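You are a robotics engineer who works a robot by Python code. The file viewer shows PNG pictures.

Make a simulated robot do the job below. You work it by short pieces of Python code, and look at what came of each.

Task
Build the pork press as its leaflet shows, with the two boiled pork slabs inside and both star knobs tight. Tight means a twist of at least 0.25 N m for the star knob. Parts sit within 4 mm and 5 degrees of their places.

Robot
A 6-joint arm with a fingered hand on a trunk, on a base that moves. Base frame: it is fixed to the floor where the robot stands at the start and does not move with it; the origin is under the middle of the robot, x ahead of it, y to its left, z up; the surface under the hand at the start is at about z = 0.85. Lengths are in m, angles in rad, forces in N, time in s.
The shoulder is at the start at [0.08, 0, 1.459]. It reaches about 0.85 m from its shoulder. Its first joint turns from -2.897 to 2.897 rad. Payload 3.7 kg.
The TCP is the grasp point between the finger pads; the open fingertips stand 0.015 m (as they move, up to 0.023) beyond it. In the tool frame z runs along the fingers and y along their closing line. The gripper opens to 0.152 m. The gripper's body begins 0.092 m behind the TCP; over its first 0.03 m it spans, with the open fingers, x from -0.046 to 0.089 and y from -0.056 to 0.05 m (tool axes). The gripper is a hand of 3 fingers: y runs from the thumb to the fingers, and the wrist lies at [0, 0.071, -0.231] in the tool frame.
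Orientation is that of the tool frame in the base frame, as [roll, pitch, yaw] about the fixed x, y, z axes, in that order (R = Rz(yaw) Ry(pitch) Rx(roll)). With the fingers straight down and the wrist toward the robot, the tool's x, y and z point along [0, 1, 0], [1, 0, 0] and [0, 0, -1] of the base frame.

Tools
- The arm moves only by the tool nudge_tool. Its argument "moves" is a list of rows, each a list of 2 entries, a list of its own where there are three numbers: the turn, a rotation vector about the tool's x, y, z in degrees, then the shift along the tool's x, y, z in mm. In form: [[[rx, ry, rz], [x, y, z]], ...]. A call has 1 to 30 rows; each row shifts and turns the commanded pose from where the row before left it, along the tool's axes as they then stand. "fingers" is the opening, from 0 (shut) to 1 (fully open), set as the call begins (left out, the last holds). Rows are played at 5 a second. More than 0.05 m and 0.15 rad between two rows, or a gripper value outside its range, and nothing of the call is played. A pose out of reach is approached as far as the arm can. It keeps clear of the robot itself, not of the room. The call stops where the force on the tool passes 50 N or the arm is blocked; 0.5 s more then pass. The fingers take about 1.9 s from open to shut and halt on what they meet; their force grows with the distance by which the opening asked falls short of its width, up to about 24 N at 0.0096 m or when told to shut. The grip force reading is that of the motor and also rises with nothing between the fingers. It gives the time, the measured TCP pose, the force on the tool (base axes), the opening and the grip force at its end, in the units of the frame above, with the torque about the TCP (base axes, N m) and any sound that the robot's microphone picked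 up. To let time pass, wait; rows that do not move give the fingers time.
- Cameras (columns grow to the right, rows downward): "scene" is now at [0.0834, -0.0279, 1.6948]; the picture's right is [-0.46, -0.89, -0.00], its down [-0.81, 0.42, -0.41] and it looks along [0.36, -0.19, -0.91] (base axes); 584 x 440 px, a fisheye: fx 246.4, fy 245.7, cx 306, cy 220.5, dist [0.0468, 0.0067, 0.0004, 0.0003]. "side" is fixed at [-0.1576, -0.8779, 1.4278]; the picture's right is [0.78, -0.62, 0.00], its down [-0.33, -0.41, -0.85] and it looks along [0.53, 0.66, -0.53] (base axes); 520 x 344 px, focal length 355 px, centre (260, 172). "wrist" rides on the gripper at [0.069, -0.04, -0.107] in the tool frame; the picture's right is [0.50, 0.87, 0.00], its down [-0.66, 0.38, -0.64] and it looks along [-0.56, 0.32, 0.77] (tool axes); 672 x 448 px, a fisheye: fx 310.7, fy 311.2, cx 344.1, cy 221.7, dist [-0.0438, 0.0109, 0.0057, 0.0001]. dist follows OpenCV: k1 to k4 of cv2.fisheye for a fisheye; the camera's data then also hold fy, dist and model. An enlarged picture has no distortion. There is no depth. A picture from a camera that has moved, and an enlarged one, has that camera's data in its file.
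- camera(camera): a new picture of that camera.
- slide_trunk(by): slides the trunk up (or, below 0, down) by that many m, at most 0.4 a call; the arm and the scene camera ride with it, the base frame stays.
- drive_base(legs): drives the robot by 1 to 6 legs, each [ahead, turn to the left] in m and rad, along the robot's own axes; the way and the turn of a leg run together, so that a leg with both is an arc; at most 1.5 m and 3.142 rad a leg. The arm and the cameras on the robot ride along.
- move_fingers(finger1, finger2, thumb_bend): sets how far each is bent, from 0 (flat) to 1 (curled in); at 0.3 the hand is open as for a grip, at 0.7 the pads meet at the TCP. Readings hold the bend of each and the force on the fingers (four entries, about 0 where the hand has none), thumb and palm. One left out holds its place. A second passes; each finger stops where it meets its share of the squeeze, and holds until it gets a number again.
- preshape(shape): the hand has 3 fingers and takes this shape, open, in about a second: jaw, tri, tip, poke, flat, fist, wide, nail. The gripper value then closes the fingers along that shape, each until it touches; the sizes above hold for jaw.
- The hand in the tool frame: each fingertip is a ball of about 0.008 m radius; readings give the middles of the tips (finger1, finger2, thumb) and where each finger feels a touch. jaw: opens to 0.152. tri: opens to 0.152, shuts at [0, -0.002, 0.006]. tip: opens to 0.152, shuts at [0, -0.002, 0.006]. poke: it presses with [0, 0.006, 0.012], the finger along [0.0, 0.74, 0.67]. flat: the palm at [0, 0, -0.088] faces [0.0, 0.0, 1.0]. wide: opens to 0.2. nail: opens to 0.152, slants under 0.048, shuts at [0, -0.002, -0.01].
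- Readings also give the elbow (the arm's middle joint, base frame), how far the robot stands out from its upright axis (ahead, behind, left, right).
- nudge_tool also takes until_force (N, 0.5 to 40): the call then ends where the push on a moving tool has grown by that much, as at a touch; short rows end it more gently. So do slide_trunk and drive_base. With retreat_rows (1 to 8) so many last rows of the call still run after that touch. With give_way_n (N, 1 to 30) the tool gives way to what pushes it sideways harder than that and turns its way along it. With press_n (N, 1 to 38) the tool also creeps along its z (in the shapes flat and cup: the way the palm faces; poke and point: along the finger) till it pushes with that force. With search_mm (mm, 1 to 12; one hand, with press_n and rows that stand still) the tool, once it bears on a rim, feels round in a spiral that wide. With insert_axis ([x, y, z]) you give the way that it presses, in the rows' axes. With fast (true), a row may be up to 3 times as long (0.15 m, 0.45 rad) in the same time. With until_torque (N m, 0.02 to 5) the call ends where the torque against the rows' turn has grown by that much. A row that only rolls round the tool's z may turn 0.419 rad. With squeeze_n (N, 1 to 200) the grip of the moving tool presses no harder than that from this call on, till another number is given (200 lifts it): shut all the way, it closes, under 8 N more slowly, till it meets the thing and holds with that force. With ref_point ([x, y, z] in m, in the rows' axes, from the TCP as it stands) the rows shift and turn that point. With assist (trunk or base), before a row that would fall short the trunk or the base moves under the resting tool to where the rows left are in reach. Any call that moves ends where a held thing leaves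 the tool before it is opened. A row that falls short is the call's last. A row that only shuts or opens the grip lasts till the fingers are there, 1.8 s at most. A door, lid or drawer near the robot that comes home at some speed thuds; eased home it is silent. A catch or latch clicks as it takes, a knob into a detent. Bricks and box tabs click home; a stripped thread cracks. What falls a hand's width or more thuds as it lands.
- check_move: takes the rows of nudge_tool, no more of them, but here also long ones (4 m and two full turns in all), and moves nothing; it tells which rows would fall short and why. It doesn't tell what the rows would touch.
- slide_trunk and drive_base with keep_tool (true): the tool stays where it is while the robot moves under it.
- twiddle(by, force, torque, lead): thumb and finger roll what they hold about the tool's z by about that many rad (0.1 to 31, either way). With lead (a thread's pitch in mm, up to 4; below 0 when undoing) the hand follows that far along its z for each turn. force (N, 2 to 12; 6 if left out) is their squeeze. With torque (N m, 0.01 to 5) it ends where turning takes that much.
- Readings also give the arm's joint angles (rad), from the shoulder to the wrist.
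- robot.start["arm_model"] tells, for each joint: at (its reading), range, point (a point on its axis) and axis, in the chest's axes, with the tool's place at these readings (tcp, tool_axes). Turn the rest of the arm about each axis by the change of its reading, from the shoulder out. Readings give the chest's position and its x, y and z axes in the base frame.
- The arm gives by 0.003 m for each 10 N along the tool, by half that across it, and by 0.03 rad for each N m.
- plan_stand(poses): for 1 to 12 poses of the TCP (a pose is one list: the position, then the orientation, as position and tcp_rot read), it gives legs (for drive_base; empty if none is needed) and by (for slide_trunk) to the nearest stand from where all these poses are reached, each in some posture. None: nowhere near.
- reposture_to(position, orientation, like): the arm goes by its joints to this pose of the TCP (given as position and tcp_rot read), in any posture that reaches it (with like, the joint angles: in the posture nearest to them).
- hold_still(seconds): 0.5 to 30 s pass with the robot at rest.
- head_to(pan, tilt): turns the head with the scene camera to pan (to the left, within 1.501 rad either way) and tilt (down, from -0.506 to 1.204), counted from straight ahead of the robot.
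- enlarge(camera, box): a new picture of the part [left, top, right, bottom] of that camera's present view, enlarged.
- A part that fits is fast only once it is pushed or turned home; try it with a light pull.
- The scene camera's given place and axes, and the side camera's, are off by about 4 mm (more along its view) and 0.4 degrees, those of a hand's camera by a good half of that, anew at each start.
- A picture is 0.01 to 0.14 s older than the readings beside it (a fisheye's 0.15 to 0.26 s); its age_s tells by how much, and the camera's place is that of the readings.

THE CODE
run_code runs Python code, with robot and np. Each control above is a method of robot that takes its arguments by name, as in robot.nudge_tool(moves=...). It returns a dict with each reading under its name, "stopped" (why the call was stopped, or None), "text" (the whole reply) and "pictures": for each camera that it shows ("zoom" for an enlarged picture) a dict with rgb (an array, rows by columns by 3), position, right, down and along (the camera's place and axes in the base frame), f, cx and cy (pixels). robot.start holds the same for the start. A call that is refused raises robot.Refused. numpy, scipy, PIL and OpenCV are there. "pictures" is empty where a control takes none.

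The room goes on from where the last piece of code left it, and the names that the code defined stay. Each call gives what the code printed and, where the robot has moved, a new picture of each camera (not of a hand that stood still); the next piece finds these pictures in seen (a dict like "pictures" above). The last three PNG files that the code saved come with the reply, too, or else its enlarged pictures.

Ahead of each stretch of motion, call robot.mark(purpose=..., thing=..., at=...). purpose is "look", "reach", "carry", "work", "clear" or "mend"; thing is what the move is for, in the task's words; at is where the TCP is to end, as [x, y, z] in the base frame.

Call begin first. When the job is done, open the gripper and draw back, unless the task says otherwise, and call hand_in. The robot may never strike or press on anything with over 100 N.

Request:
begin()

```text
The code runs in /workdir/runs/start0.
clock: 0.0
position: [0.3941, -0.4524, 1.1078]
tcp_rot: [3.14, 0.001, 1.571]
ft_force: [0.3, -0.9, -0.4]
ft_torque: [-0.03, -0.04, 0.0]
finger_gap: 0.1517
grasp_force: 0.3
shape: jaw
bend: [0.3, 0.3, 0.3]
finger forces: [0.1, 0.0, 0.0, 0.0, 0.1, 0.0]
fingertips: [[0.0734, 0.0421, 0.0057], [-0.0731, 0.0422, 0.0063], [-0.0001, -0.0844, 0.0065]]
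joint angles: [0.866, 1.208, 0.0, 0.374, -0.571, -2.011, -0.998]
elbow: [0.2944, -0.2486, 1.3706]
trunk travel left (down, up): [-0.819, 0.021]
robot x, y, heading: [-0.0011, -0.0001, -0.001]
stands out: [0.526, 0.268, 0.304, 0.537]
chest position: [-0.0006, 0.0002, 1.4587]
chest axes: [[1.0, 0.0, 0.0], [0.0, 1.0, 0.0002], [0.0, -0.0002, 1.0]]
head pan, tilt: [-0.476, 1.15]
at 0 s; pictures: scene, wrist, side
```

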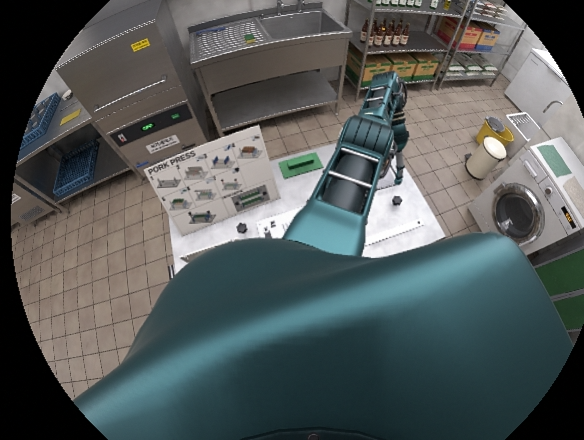

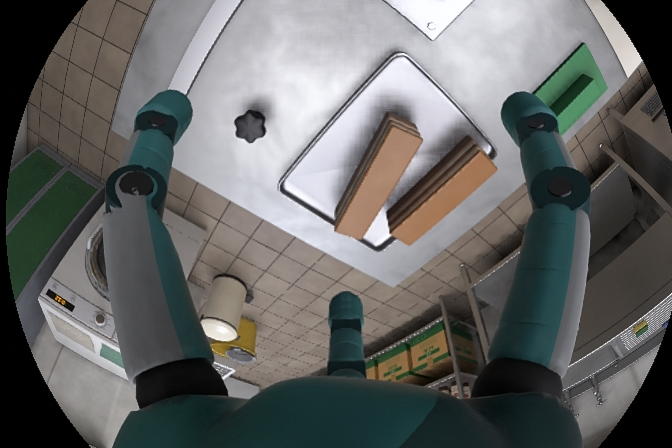

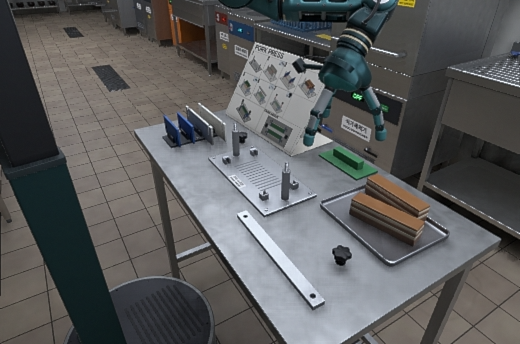

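```python
from PIL import Image
print(robot.start.keys())
print(robot.start['arm_model'])
r=robot.enlarge(camera='scene',box=[135,115,295,245])
print(r['text'])
z=r['pictures']['zoom']; print({k:v for k,v in z.items() if k!='rgb'}, z['rgb'].shape)
r2=robot.enlarge(camera='side',box=[215,35,335,165])
r3=robot.enlarge(camera='side',box=[150,90,330,230])
```

```text
dict_keys(['stopped', 'text', 'clock', 'position', 'tcp_rot', 'ft_force', 'ft_torque', 'finger_gap', 'grasp_force', 'shape', 'bend', 'finger forces', 'fingertips', 'joint angles', 'elbow', 'trunk travel left (down, up)', 'robot x, y, heading', 'stands out', 'chest position', 'chest axes', 'head pan, tilt', 'pictures', 'arm_model'])
{'at': [0.86499, 1.20864, 0.0, 0.37315, -0.57107, -2.0101, -0.99903], 'range': [[-2.86234, 2.86234], [-1.15192, 2.16421], [0.0, 0.0], [0.03491, 2.56563], [-2.86234, 2.86234], [-2.00713, 0.95993], [-3.00197, 3.00197]], 'point': [[0.08, 0.0003, 0.0983], [0.08, 0.0002, 0.0001], [0.1421, -0.0726, -0.0362], [0.295, -0.2521, -0.088], [0.3496, -0.3162, -0.1222], [0.465, -0.4516, -0.1202], [0.42, -0.4516, -0.1738]], 'axis': [[0.0, -0.0002, -1.0], [-0.7611, -0.6486, 0.0001], [0.0, 0.0, 0.0], [-0.7611, -0.6486, 0.0001], [0.6486, -0.7611, 0.0111], [-0.6442, -0.5411, 0.5406], [-0.6428, -0.0002, -0.7661]], 'slides': [False, False, False, False, False, False, False], 'tcp': [0.3943, -0.4517, -0.3508], 'tool_axes': [[0.0, 1.0, -0.0002], [1.0, 0.0, 0.0], [0.0, -0.0002, -1.0]]}
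2.91 times; it has an f, cx and cy of its own
{'position': array([ 0.0834, -0.0279,  1.6948]), 'right': array([-4.593e-01, -8.883e-01, -1.000e-04]), 'down': array([-0.8108,  0.4193, -0.4083]), 'along': array([ 0.3627, -0.1874, -0.9128]), 'f': 717.0, 'cx': 615.9, 'cy': 440.8, 'age_s': 0.197} (584, 584, 3)
at 0 s; pictures: 002_zoom.png, 003_zoom.png, 004_zoom.png
```

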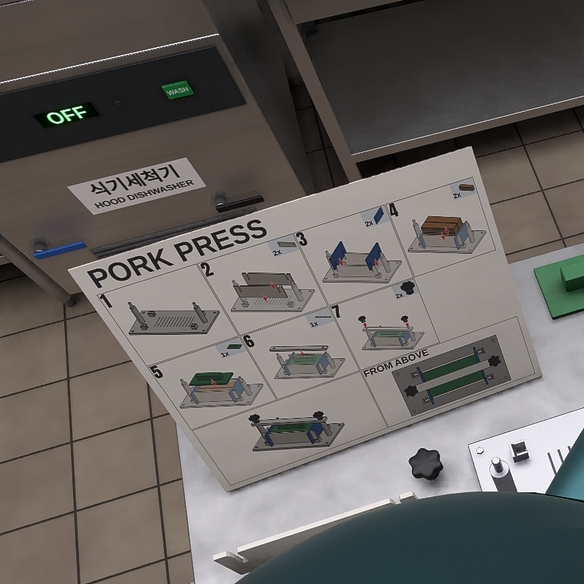

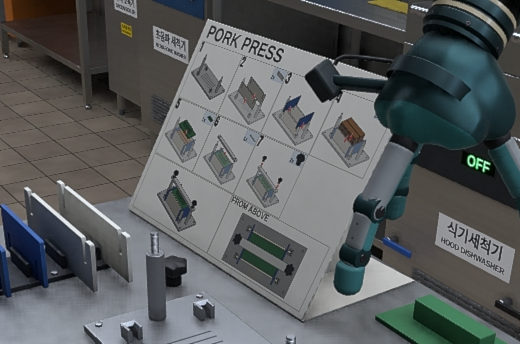

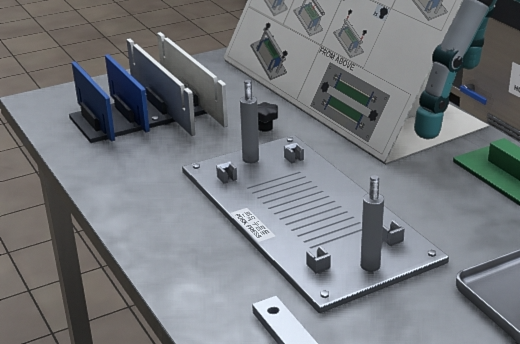

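```python
def big(r,name,s=2):
    z=r['pictures']['zoom']; im=Image.fromarray(z['rgb']); im=im.resize((im.width*s,im.height*s),Image.LANCZOS); im.save(name); return z
z1=big(robot.enlarge(camera='scene',box=[148,148,218,208]),'a.png')
z2=big(robot.enlarge(camera='scene',box=[200,130,270,190]),'b.png')
z3=big(robot.enlarge(camera='scene',box=[176,178,276,233]),'c.png')
```

```text
at 0 s; pictures: a.png, b.png, c.png
```

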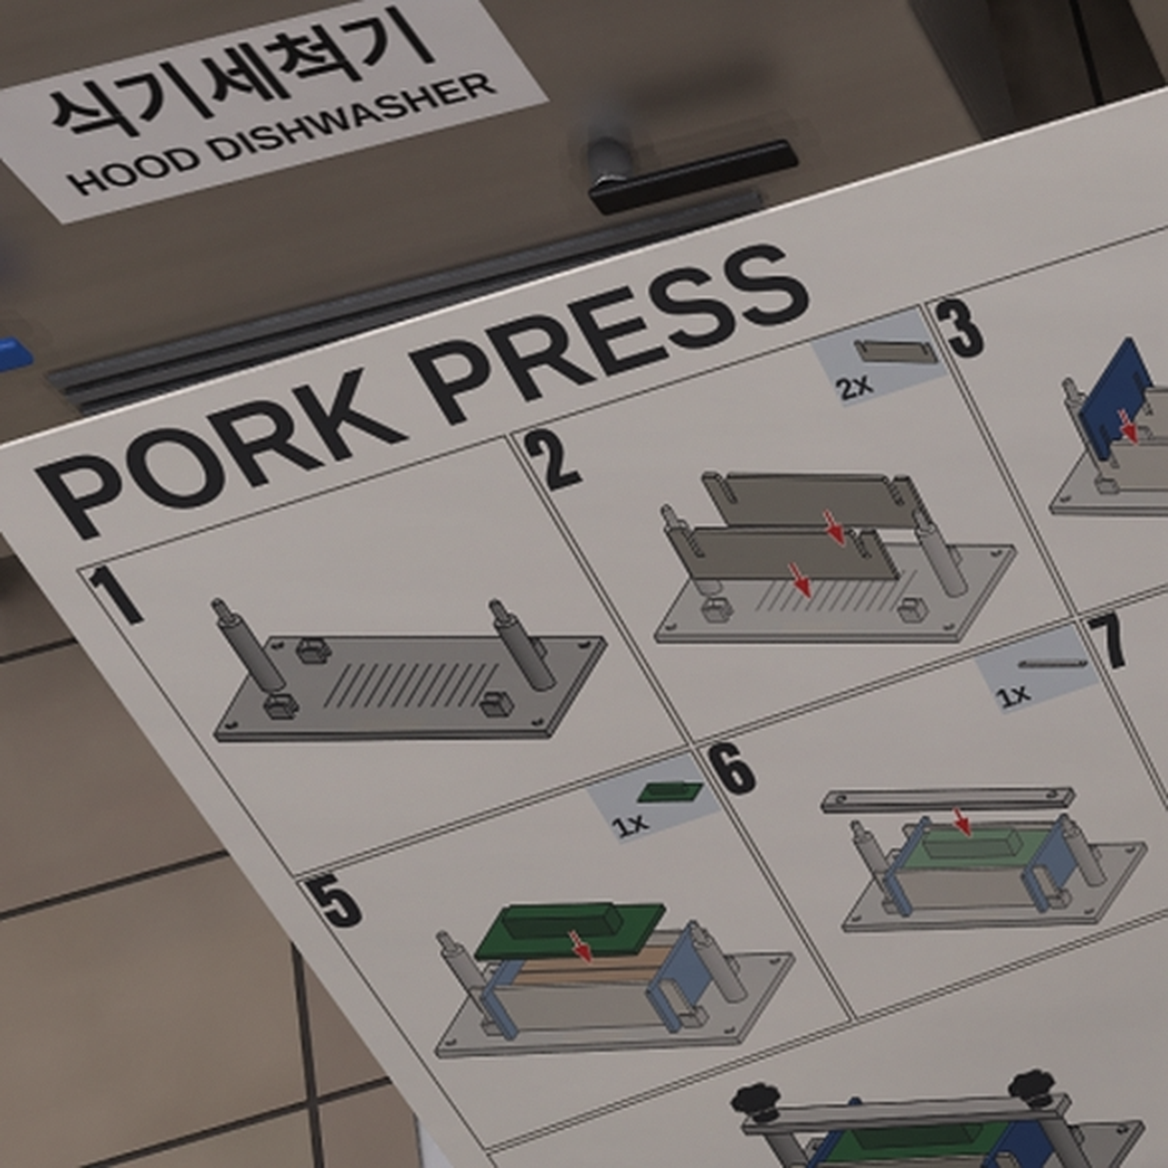

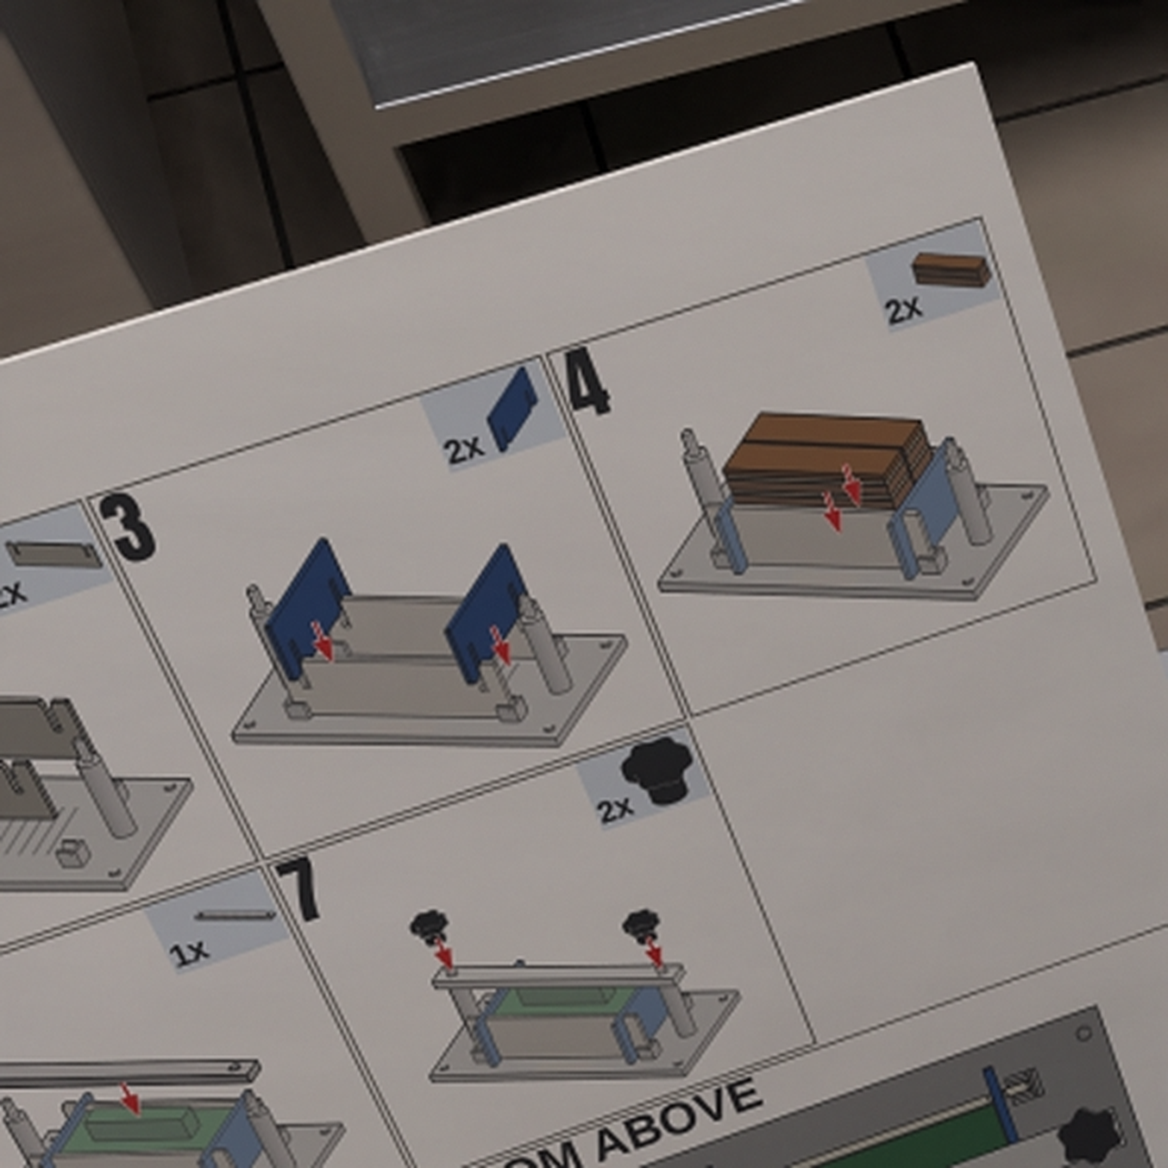

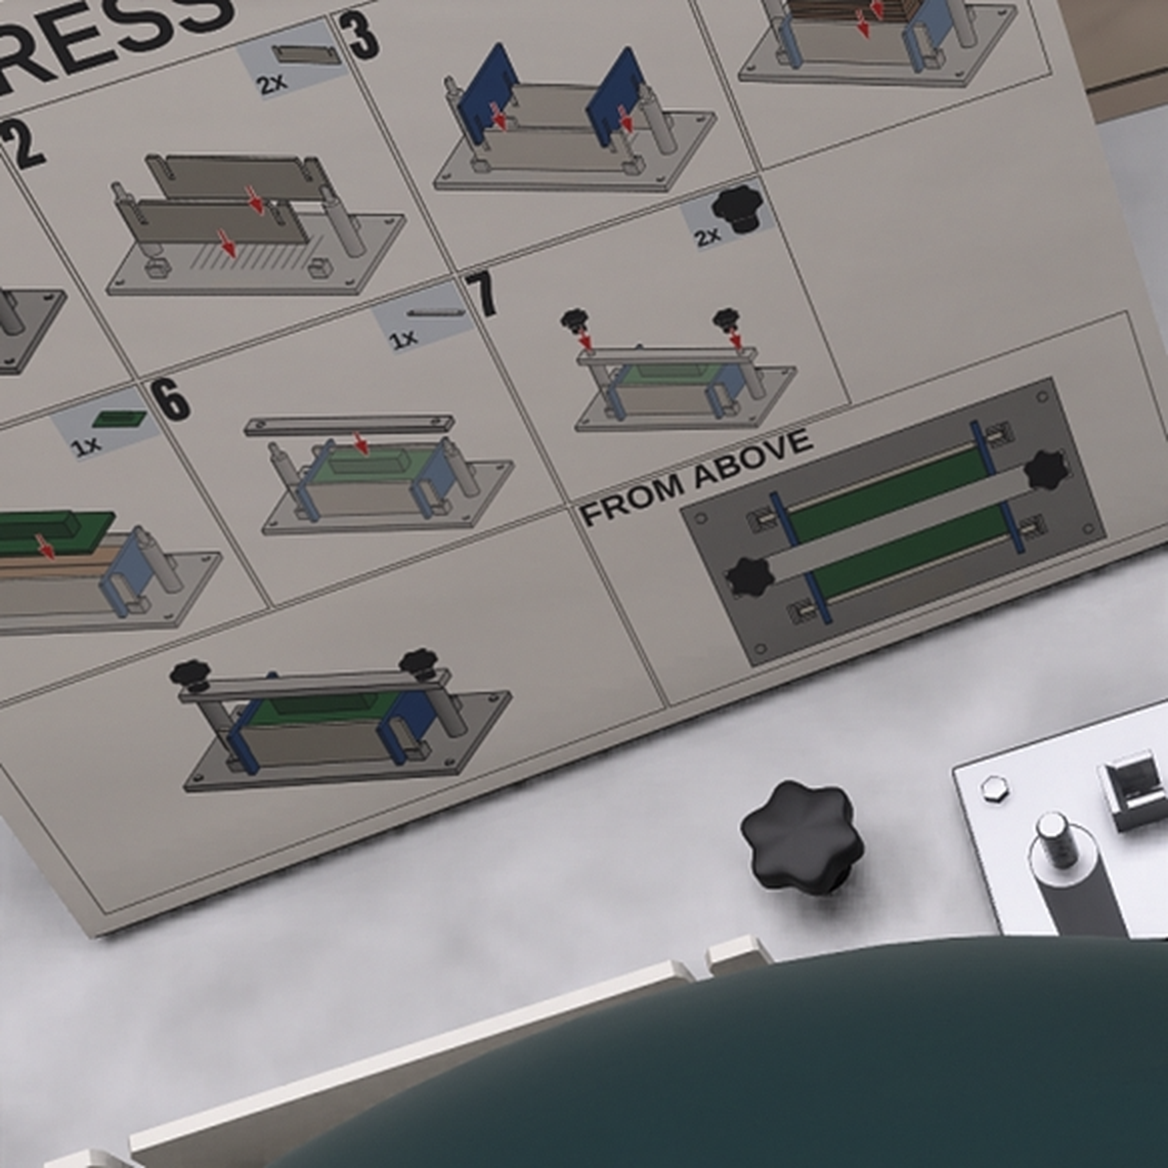

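```python
import cv2, pickle
from scipy.spatial.transform import Rotation as Rot
Z={}
def zoom(cam,box,name,s=2):
    r=robot.enlarge(camera=cam,box=box); z=dict(r['pictures']['zoom'])
    im=Image.fromarray(z['rgb']); im=im.resize((im.width*s,im.height*s),Image.BICUBIC); im.save(name+'.png')
    z['s']=s; Z[name]=z; print(name,z['rgb'].shape,z['f'],z['cx'],z['cy']); return z
zoom('side',[155,95,241,152],'rack')
zoom('side',[200,118,286,175],'baseL')
zoom('side',[240,160,326,217],'baseR')
for k,v in robot.start['pictures'].items(): print(k,{a:b for a,b in v.items() if a!='rgb'})
```

```text
rack (344, 520, 3) 2144.6 634.2 464.7
baseL (344, 520, 3) 2144.6 362.6 325.9
baseR (344, 520, 3) 2144.6 121.2 72.4
scene {'position': array([ 0.0834, -0.0279,  1.6948]), 'right': array([-4.593e-01, -8.883e-01, -1.000e-04]), 'down': array([-0.8108,  0.4193, -0.4083]), 'along': array([ 0.3627, -0.1874, -0.9128]), 'f': 246.4, 'cx': 306.0, 'cy': 220.5, 'fy': 245.7, 'dist': array([0.0468, 0.0067, 0.0004, 0.0003]), 'model': 'fisheye', 'age_s': 0.197}
wrist {'position': array([ 0.355 , -0.3827,  1.2142]), 'right': array([ 8.661e-01,  4.999e-01, -4.000e-04]), 'down': array([ 0.3826, -0.6624,  0.6441]), 'along': array([ 0.3217, -0.558 , -0.765 ]), 'f': 310.7, 'cx': 344.1, 'cy': 221.7, 'fy': 311.2, 'dist': array([-0.0438,  0.0109,  0.0057,  0.0001]), 'model': 'fisheye', 'age_s': 0.156}
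side {'position': array([-0.1576, -0.8779,  1.4278]), 'right': array([ 0.7806, -0.625 ,  0.    ]), 'down': array([-0.3302, -0.4123, -0.8491]), 'along': array([ 0.5307,  0.6628, -0.5282]), 'f': 355.4, 'cx': 260.0, 'cy': 172.0, 'age_s': 0.102}
at 0 s; pictures: rack.png, baseL.png, baseR.png
```

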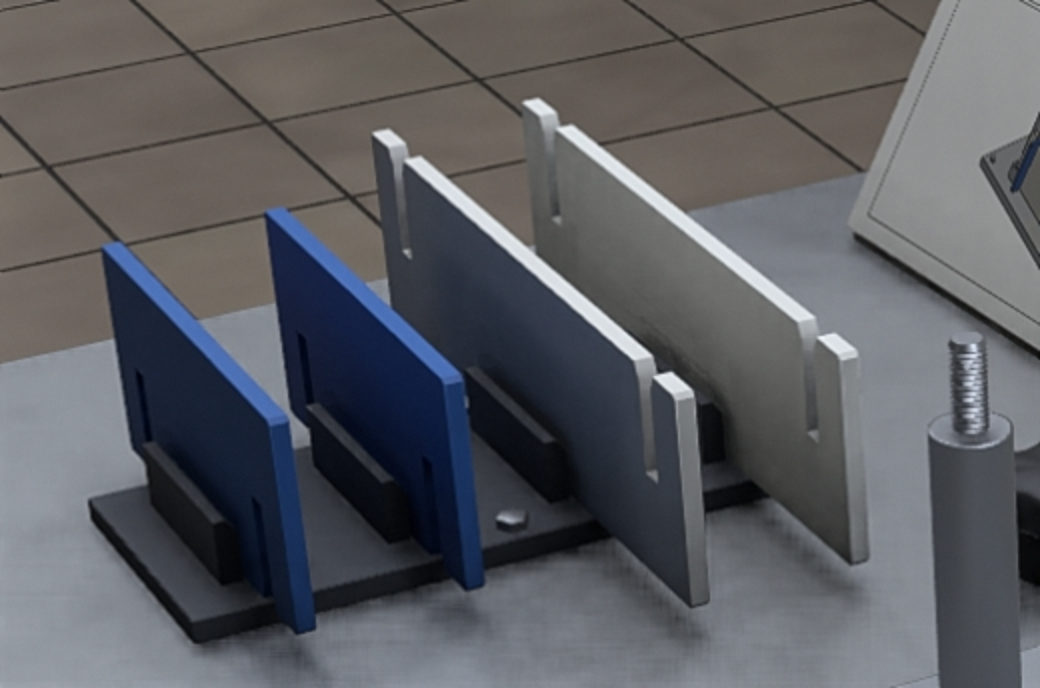

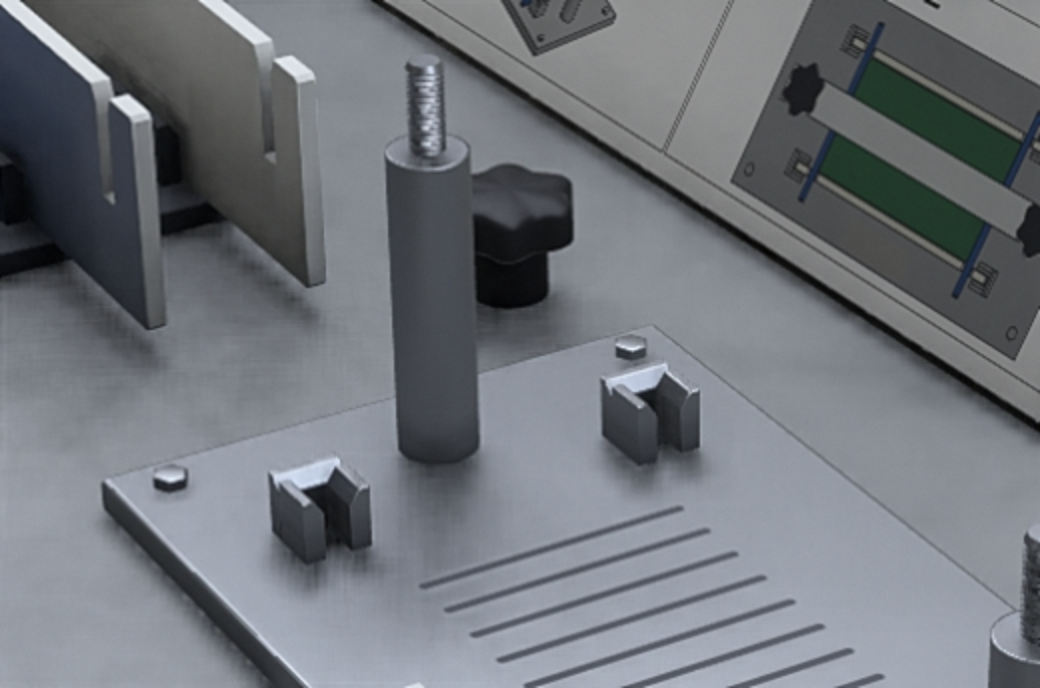

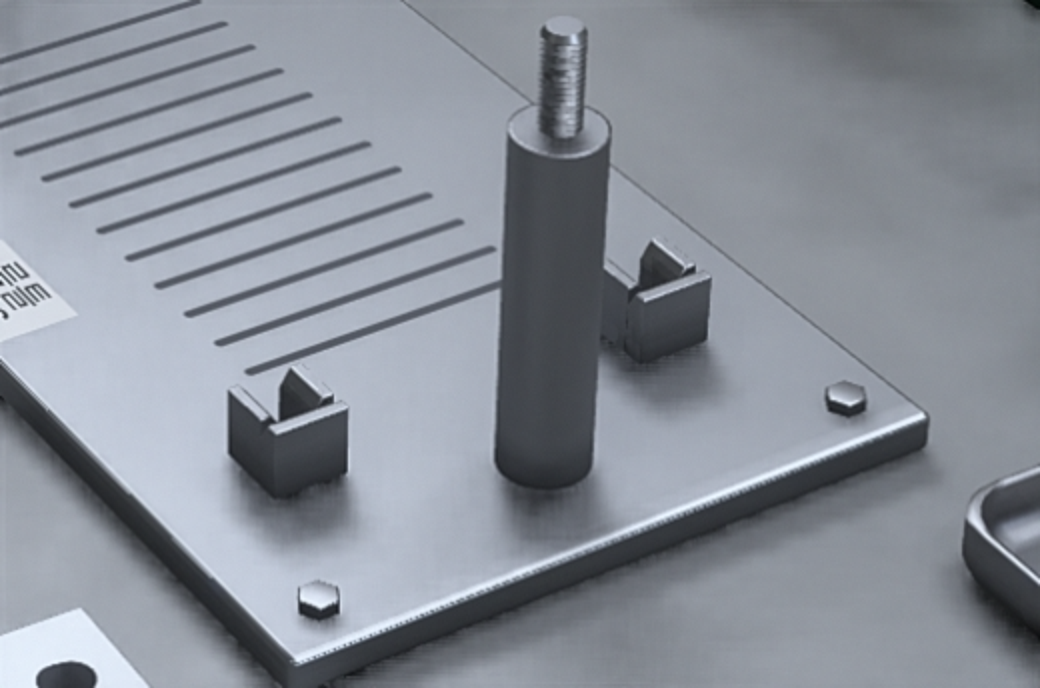

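```python
zoom('side',[225,200,365,315],'bar')
zoom('side',[315,165,455,270],'pork')
zoom('side',[305,135,391,192],'green')
```

```text
bar (344, 520, 3) 1063.0 155.3 -83.8
pork (344, 520, 3) 1164.2 -149.5 22.9
green (344, 520, 3) 2144.6 -271.1 223.3
at 0 s; pictures: bar.png, pork.png, green.png
```

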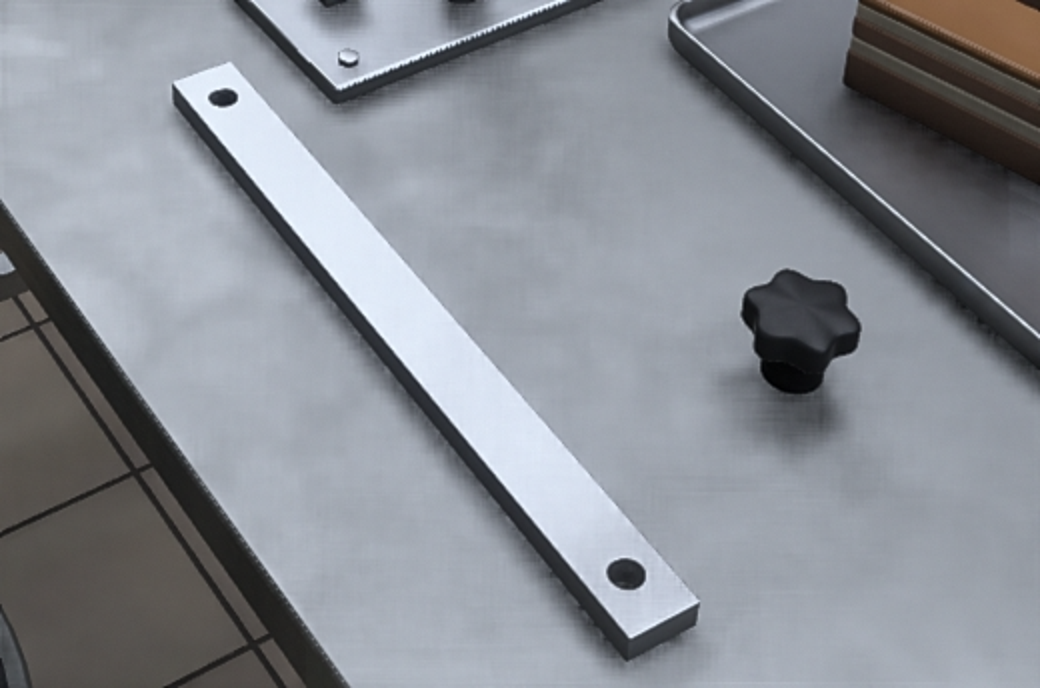

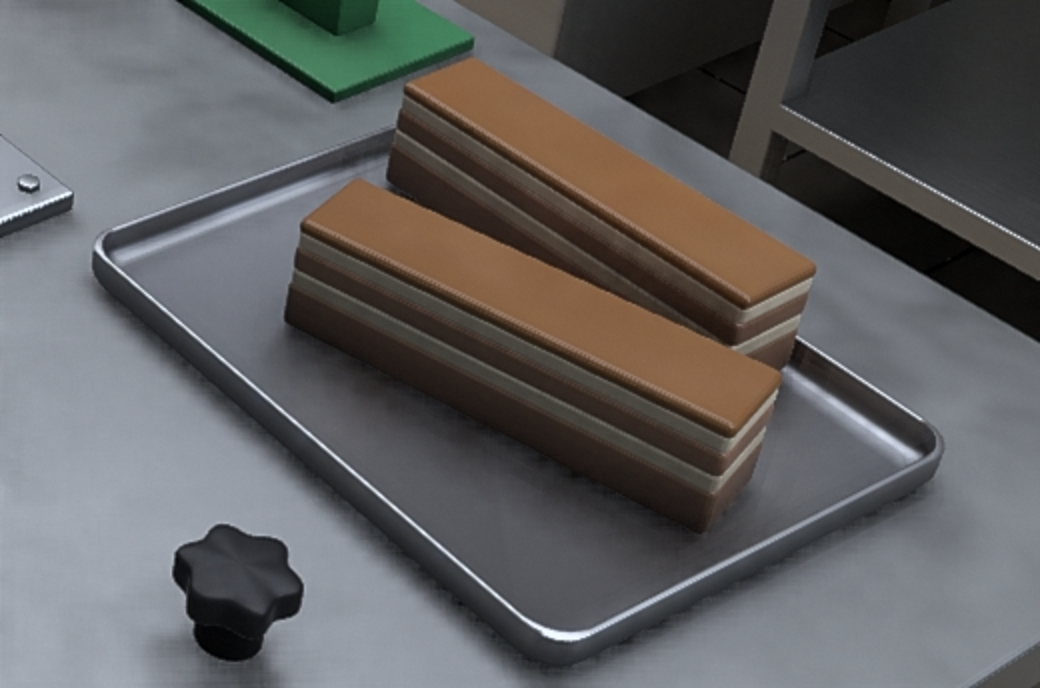

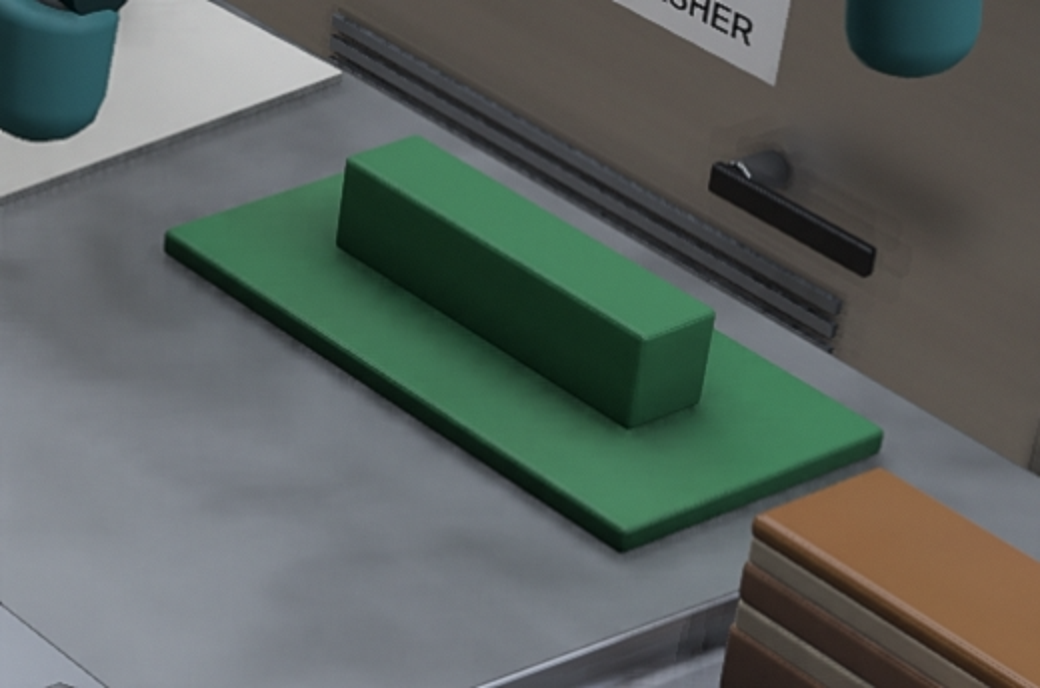

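```python
zoom('wrist',[270,40,510,260],'w_pork')
zoom('wrist',[370,0,630,150],'w_green')
zoom('scene',[225,190,325,250],'s_base')
```

```text
w_pork (672, 672, 3) 679.1 191.3 551.6
w_green (672, 672, 3) 326.3 -28.0 699.7
s_base (584, 584, 3) 1395.2 475.4 294.9
at 0 s; pictures: w_pork.png, w_green.png, s_base.png
```

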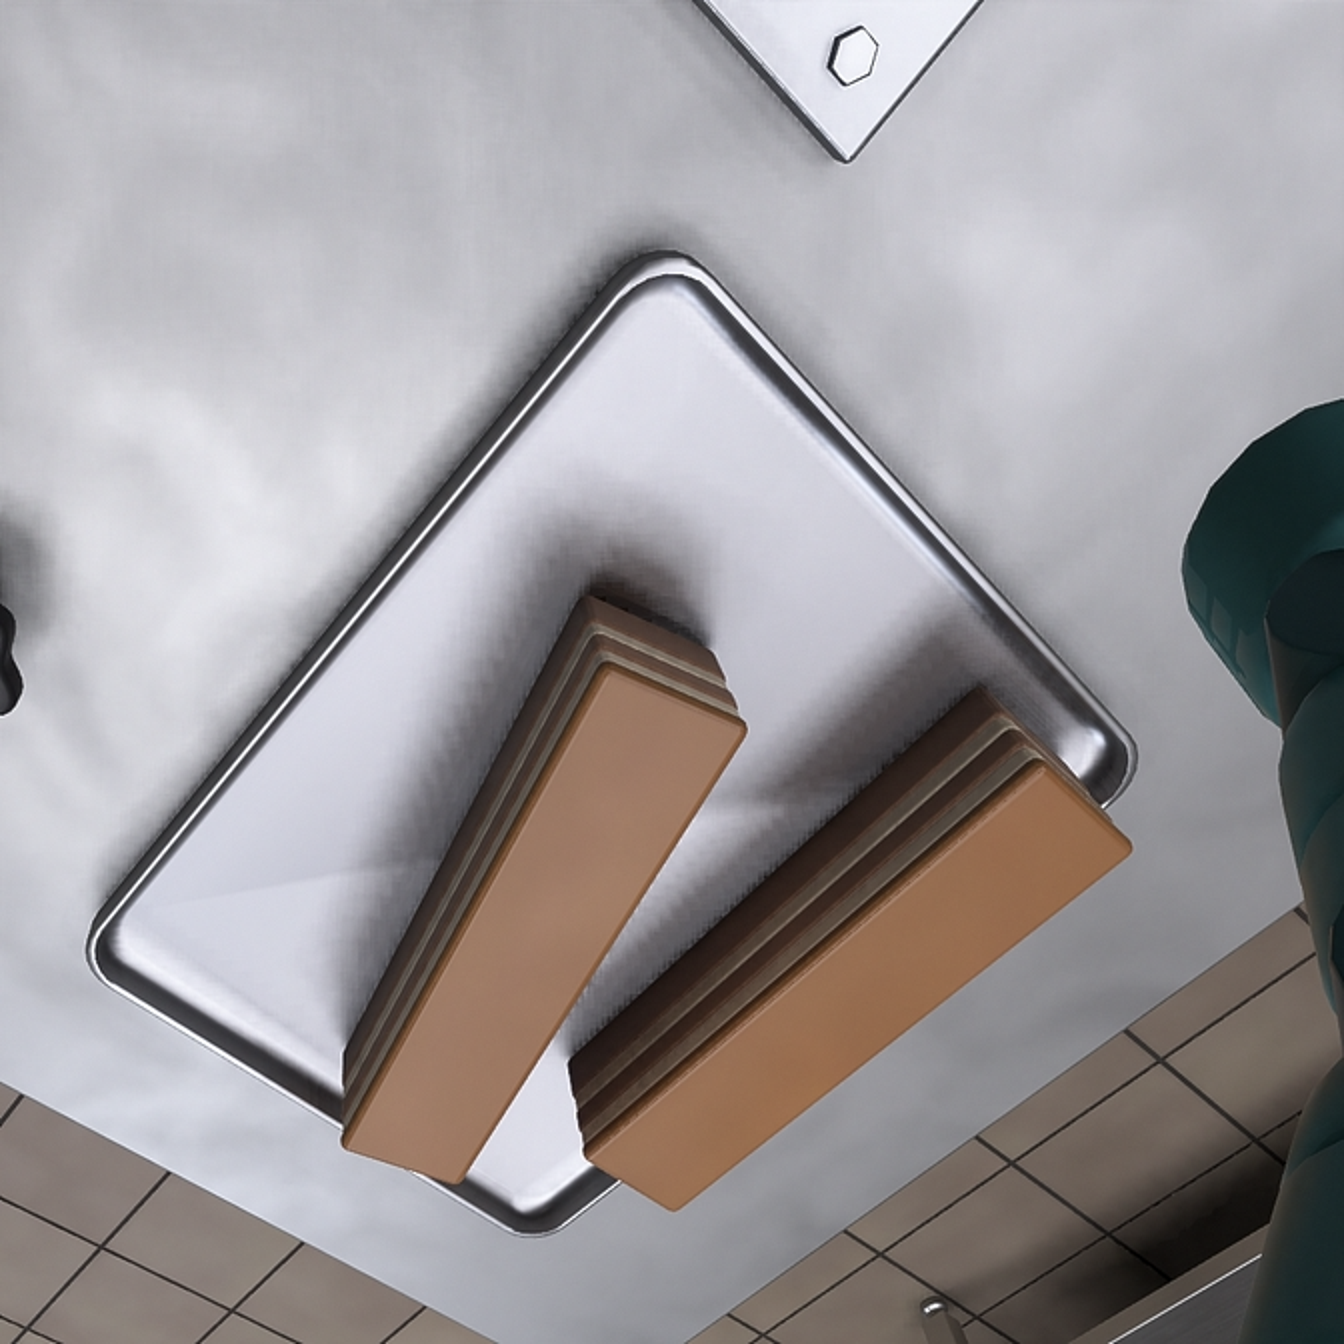

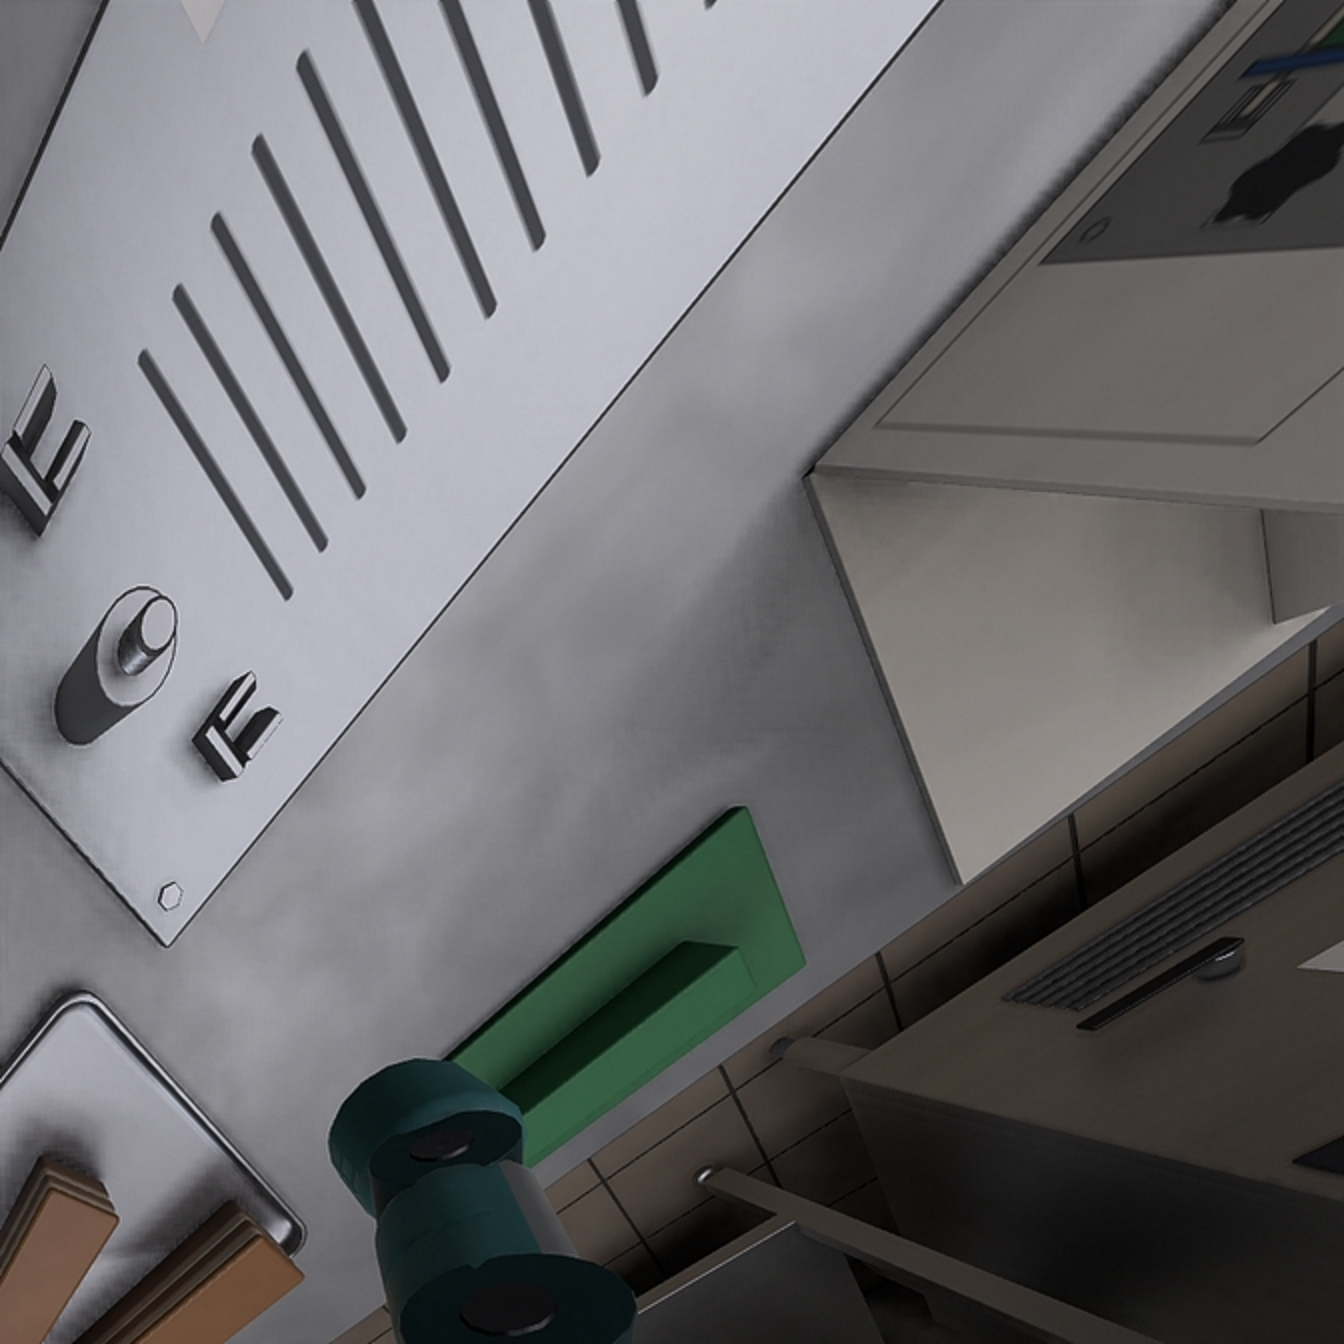

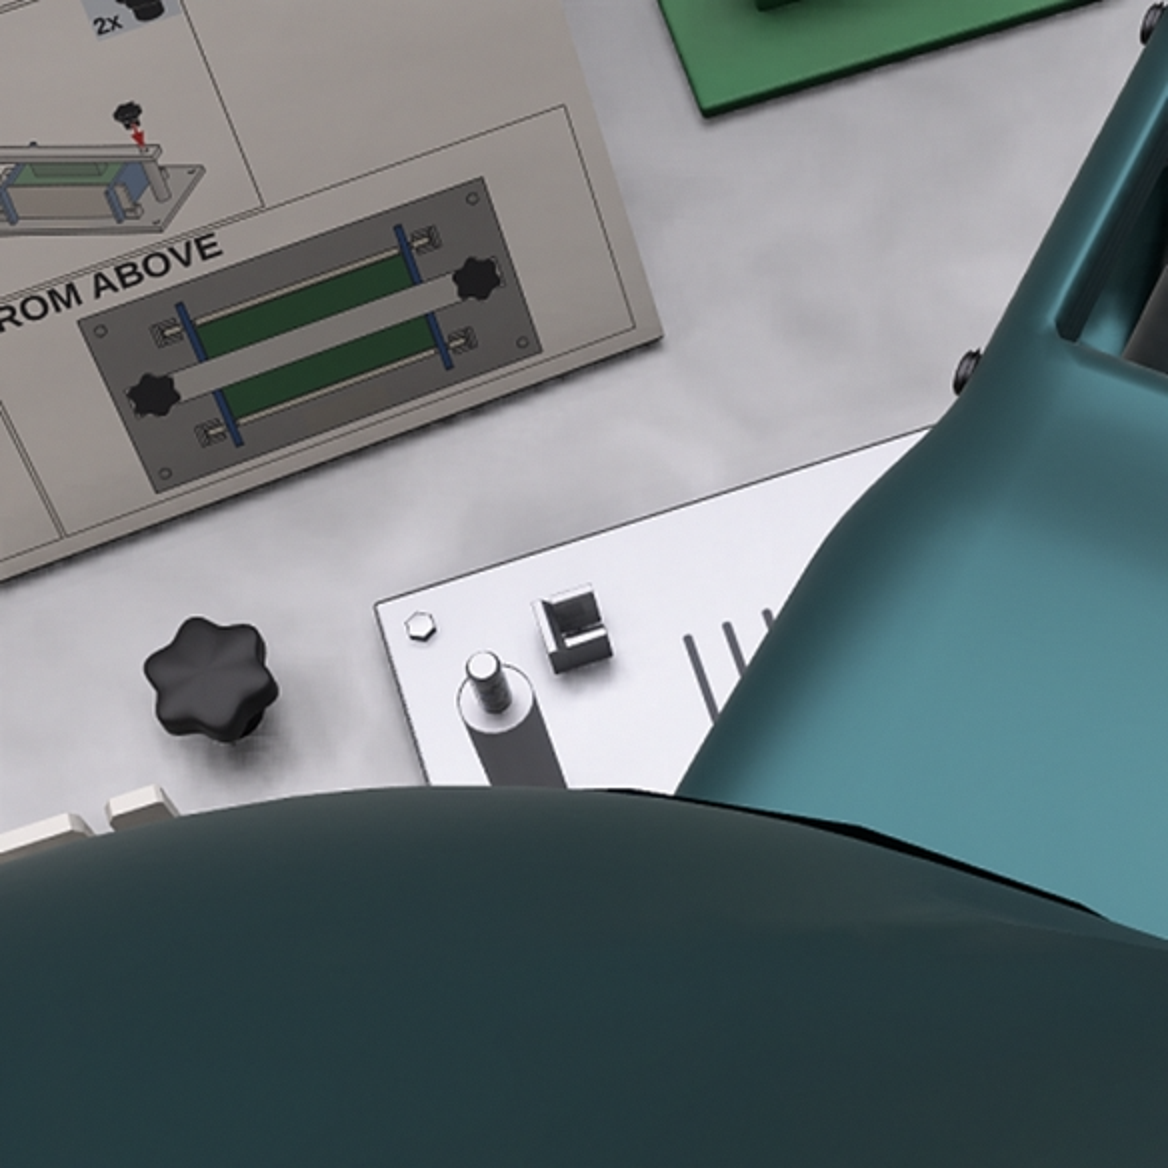

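```python
np.set_printoptions(precision=4,suppress=True,linewidth=150)
def ray(n,u,v):
    z=Z[n]; s=z['s']
    d=z['right']*((u/s-z['cx'])/z['f'])+z['down']*((v/s-z['cy'])/z['f'])+z['along']
    return np.array(z['position'],float), d/np.linalg.norm(d)
def onz(n,u,v,h):
    p,d=ray(n,u,v); return p+d*(h-p[2])/d[2]
def tri(*obs):
    A=np.zeros((3,3));b=np.zeros(3);rs=[ray(*o) for o in obs]
    for p,d in rs:
        M=np.eye(3)-np.outer(d,d);A+=M;b+=M@p
    x=np.linalg.solve(A,b)
    return x,[round(float(np.linalg.norm((np.eye(3)-np.outer(d,d))@(x-p))*1000),1) for p,d in rs]
def proj(n,P):
    z=Z[n]; s=z['s']; q=np.array(P)-z['position']; w=q@z['along']
    return np.array([(q@z['right'])/w*z['f']+z['cx'],(q@z['down'])/w*z['f']+z['cy']])*s
print('bolt far R',tri(('baseR',846,393),('w_pork',856,56)))
print('corner far R',tri(('baseR',927,415),('w_pork',847,158)))
print('stud R',tri(('baseR',564,26),('w_green',157,624)))
print('bolt far L',tri(('baseL',631,342),('s_base',420,625)))
print('stud L',tri(('baseL',424,62),('s_base',483,666)))
print('corner far L',tri(('baseL',653,324),('s_base',375,604)))
print('green c',tri(('green',166,235),('s_base',704,108),('w_green',745,808)))
for a,b in [((303,221),(610,664)),((358,180),(747,727)),((733,430),(342,1143)),((780,374),(461,1184)),((405,87),(1044,765)),((472,58),(1133,848)),((748,304),(586,1157)),((816,268),(677,1212))]:
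    print('pork',tri(('pork',*a),('w_pork',*b)))
```

```text
bolt far R (array([ 0.4433, -0.3471,  0.8707]), [1.5, 1.5])
corner far R (array([ 0.4547, -0.3609,  0.8673]), [1.0, 1.0])
stud R (array([ 0.3768, -0.3206,  0.978 ]), [2.1, 2.1])
bolt far L (array([ 0.4782, -0.0402,  0.8738]), [1.4, 1.4])
stud L (array([ 0.4071, -0.0492,  0.9809]), [1.1, 1.1])
corner far L (array([ 0.4935, -0.0302,  0.8703]), [1.5, 1.5])
green c (array([ 0.6228, -0.2091,  0.8639]), [2.4, 3.6, 3.7])
pork (array([ 0.4633, -0.4649,  0.9078]), [0.4, 0.4])
pork (array([ 0.5009, -0.4611,  0.908 ]), [0.5, 0.5])
pork (array([ 0.4834, -0.6292,  0.9052]), [1.4, 1.4])
pork (array([ 0.5227, -0.6242,  0.9061]), [0.5, 0.5])
pork (array([ 0.5691, -0.4322,  0.9088]), [0.2, 0.2])
pork (array([ 0.6059, -0.4372,  0.9103]), [1.0, 1.0])
pork (array([ 0.5505, -0.5959,  0.9055]), [0.7, 0.7])
pork (array([ 0.589 , -0.6003,  0.9061]), [0.6, 0.6])
at 0 s; pictures: none, as the robot has not moved
```

```python
zt=0.858
def vert(n,top,bot,h):
    B=onz(n,*bot,h); p,d=ray(n,*top)
    t=((B-p)[:2]@d[:2])/(d[:2]@d[:2]); T=p+d*t
    return B,T
print('base corners',onz('baseL',104,483,.868),onz('baseL',653,324,.868),onz('baseR',295,664,.868),onz('baseR',927,415,.868))
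print('base thickness',vert('baseR',(927,415),(927,444),zt))
print('socket near L',vert('baseL',(307,506),(308,561),.868))
print('socket near R',vert('baseR',(273,435),(274,497),.868))
print('post R',vert('baseR',(559,130),(544,462),.868),vert('baseR',(564,26),(544,462),.868))
print('rack corner',vert('rack',(193,625),(196,643),zt))
for nm,t,b in [('b1',(270,424),(296,633)),('b2',(444,382),(467,590)),('w1',(676,400),(692,607)),('w2',(841,358),(852,565))]:
    print(nm,vert('rack',t,b,zt+0.008))
print('scene/side w2',tri(('rack',833,337),('s_base',158,787)))
```

```text
base corners [ 0.3296 -0.0072  0.868 ] [ 0.4982 -0.0263  0.868 ] [ 0.2863 -0.3409  0.868 ] [ 0.453 -0.361  0.868]
base thickness (array([ 0.4557, -0.3597,  0.858 ]), array([ 0.4553, -0.3591,  0.8659]))
socket near L (array([ 0.349 , -0.0744,  0.868 ]), array([ 0.3495, -0.0747,  0.8842]))
socket near R (array([ 0.3193, -0.2934,  0.868 ]), array([ 0.319 , -0.2932,  0.8846]))
post R (array([ 0.3739, -0.3206,  0.868 ]), array([ 0.3739, -0.3206,  0.9542])) (array([ 0.3739, -0.3206,  0.868 ]), array([ 0.374 , -0.3206,  0.9795]))
rack corner (array([0.2745, 0.1452, 0.858 ]), array([0.2744, 0.1452, 0.8637]))
b1 (array([0.293 , 0.1188, 0.866 ]), array([0.2935, 0.1185, 0.9299]))
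b2 (array([0.3432, 0.1119, 0.866 ]), array([0.3432, 0.1119, 0.9305]))
w1 (array([0.3876, 0.0631, 0.866 ]), array([0.3877, 0.063 , 0.9298]))
w2 (array([0.4373, 0.0565, 0.866 ]), array([0.4376, 0.0563, 0.9306]))
scene/side w2 (array([0.431 , 0.048 , 0.9421]), [0.8, 0.8])
at 0 s; pictures: none, as the robot has not moved
```

```python
zoom('side',[270,10,420,160],'hand')
zoom('wrist',[100,60,620,440],'w_hand')
zoom('scene',[150,225,250,285],'s_rack')
```

```text
hand (344, 520, 3) 815.0 65.1 371.5
w_hand (672, 672, 3) 189.4 265.7 265.7
s_rack (584, 584, 3) 1164.0 852.3 104.3
at 0 s; pictures: hand.png, w_hand.png, s_rack.png
```

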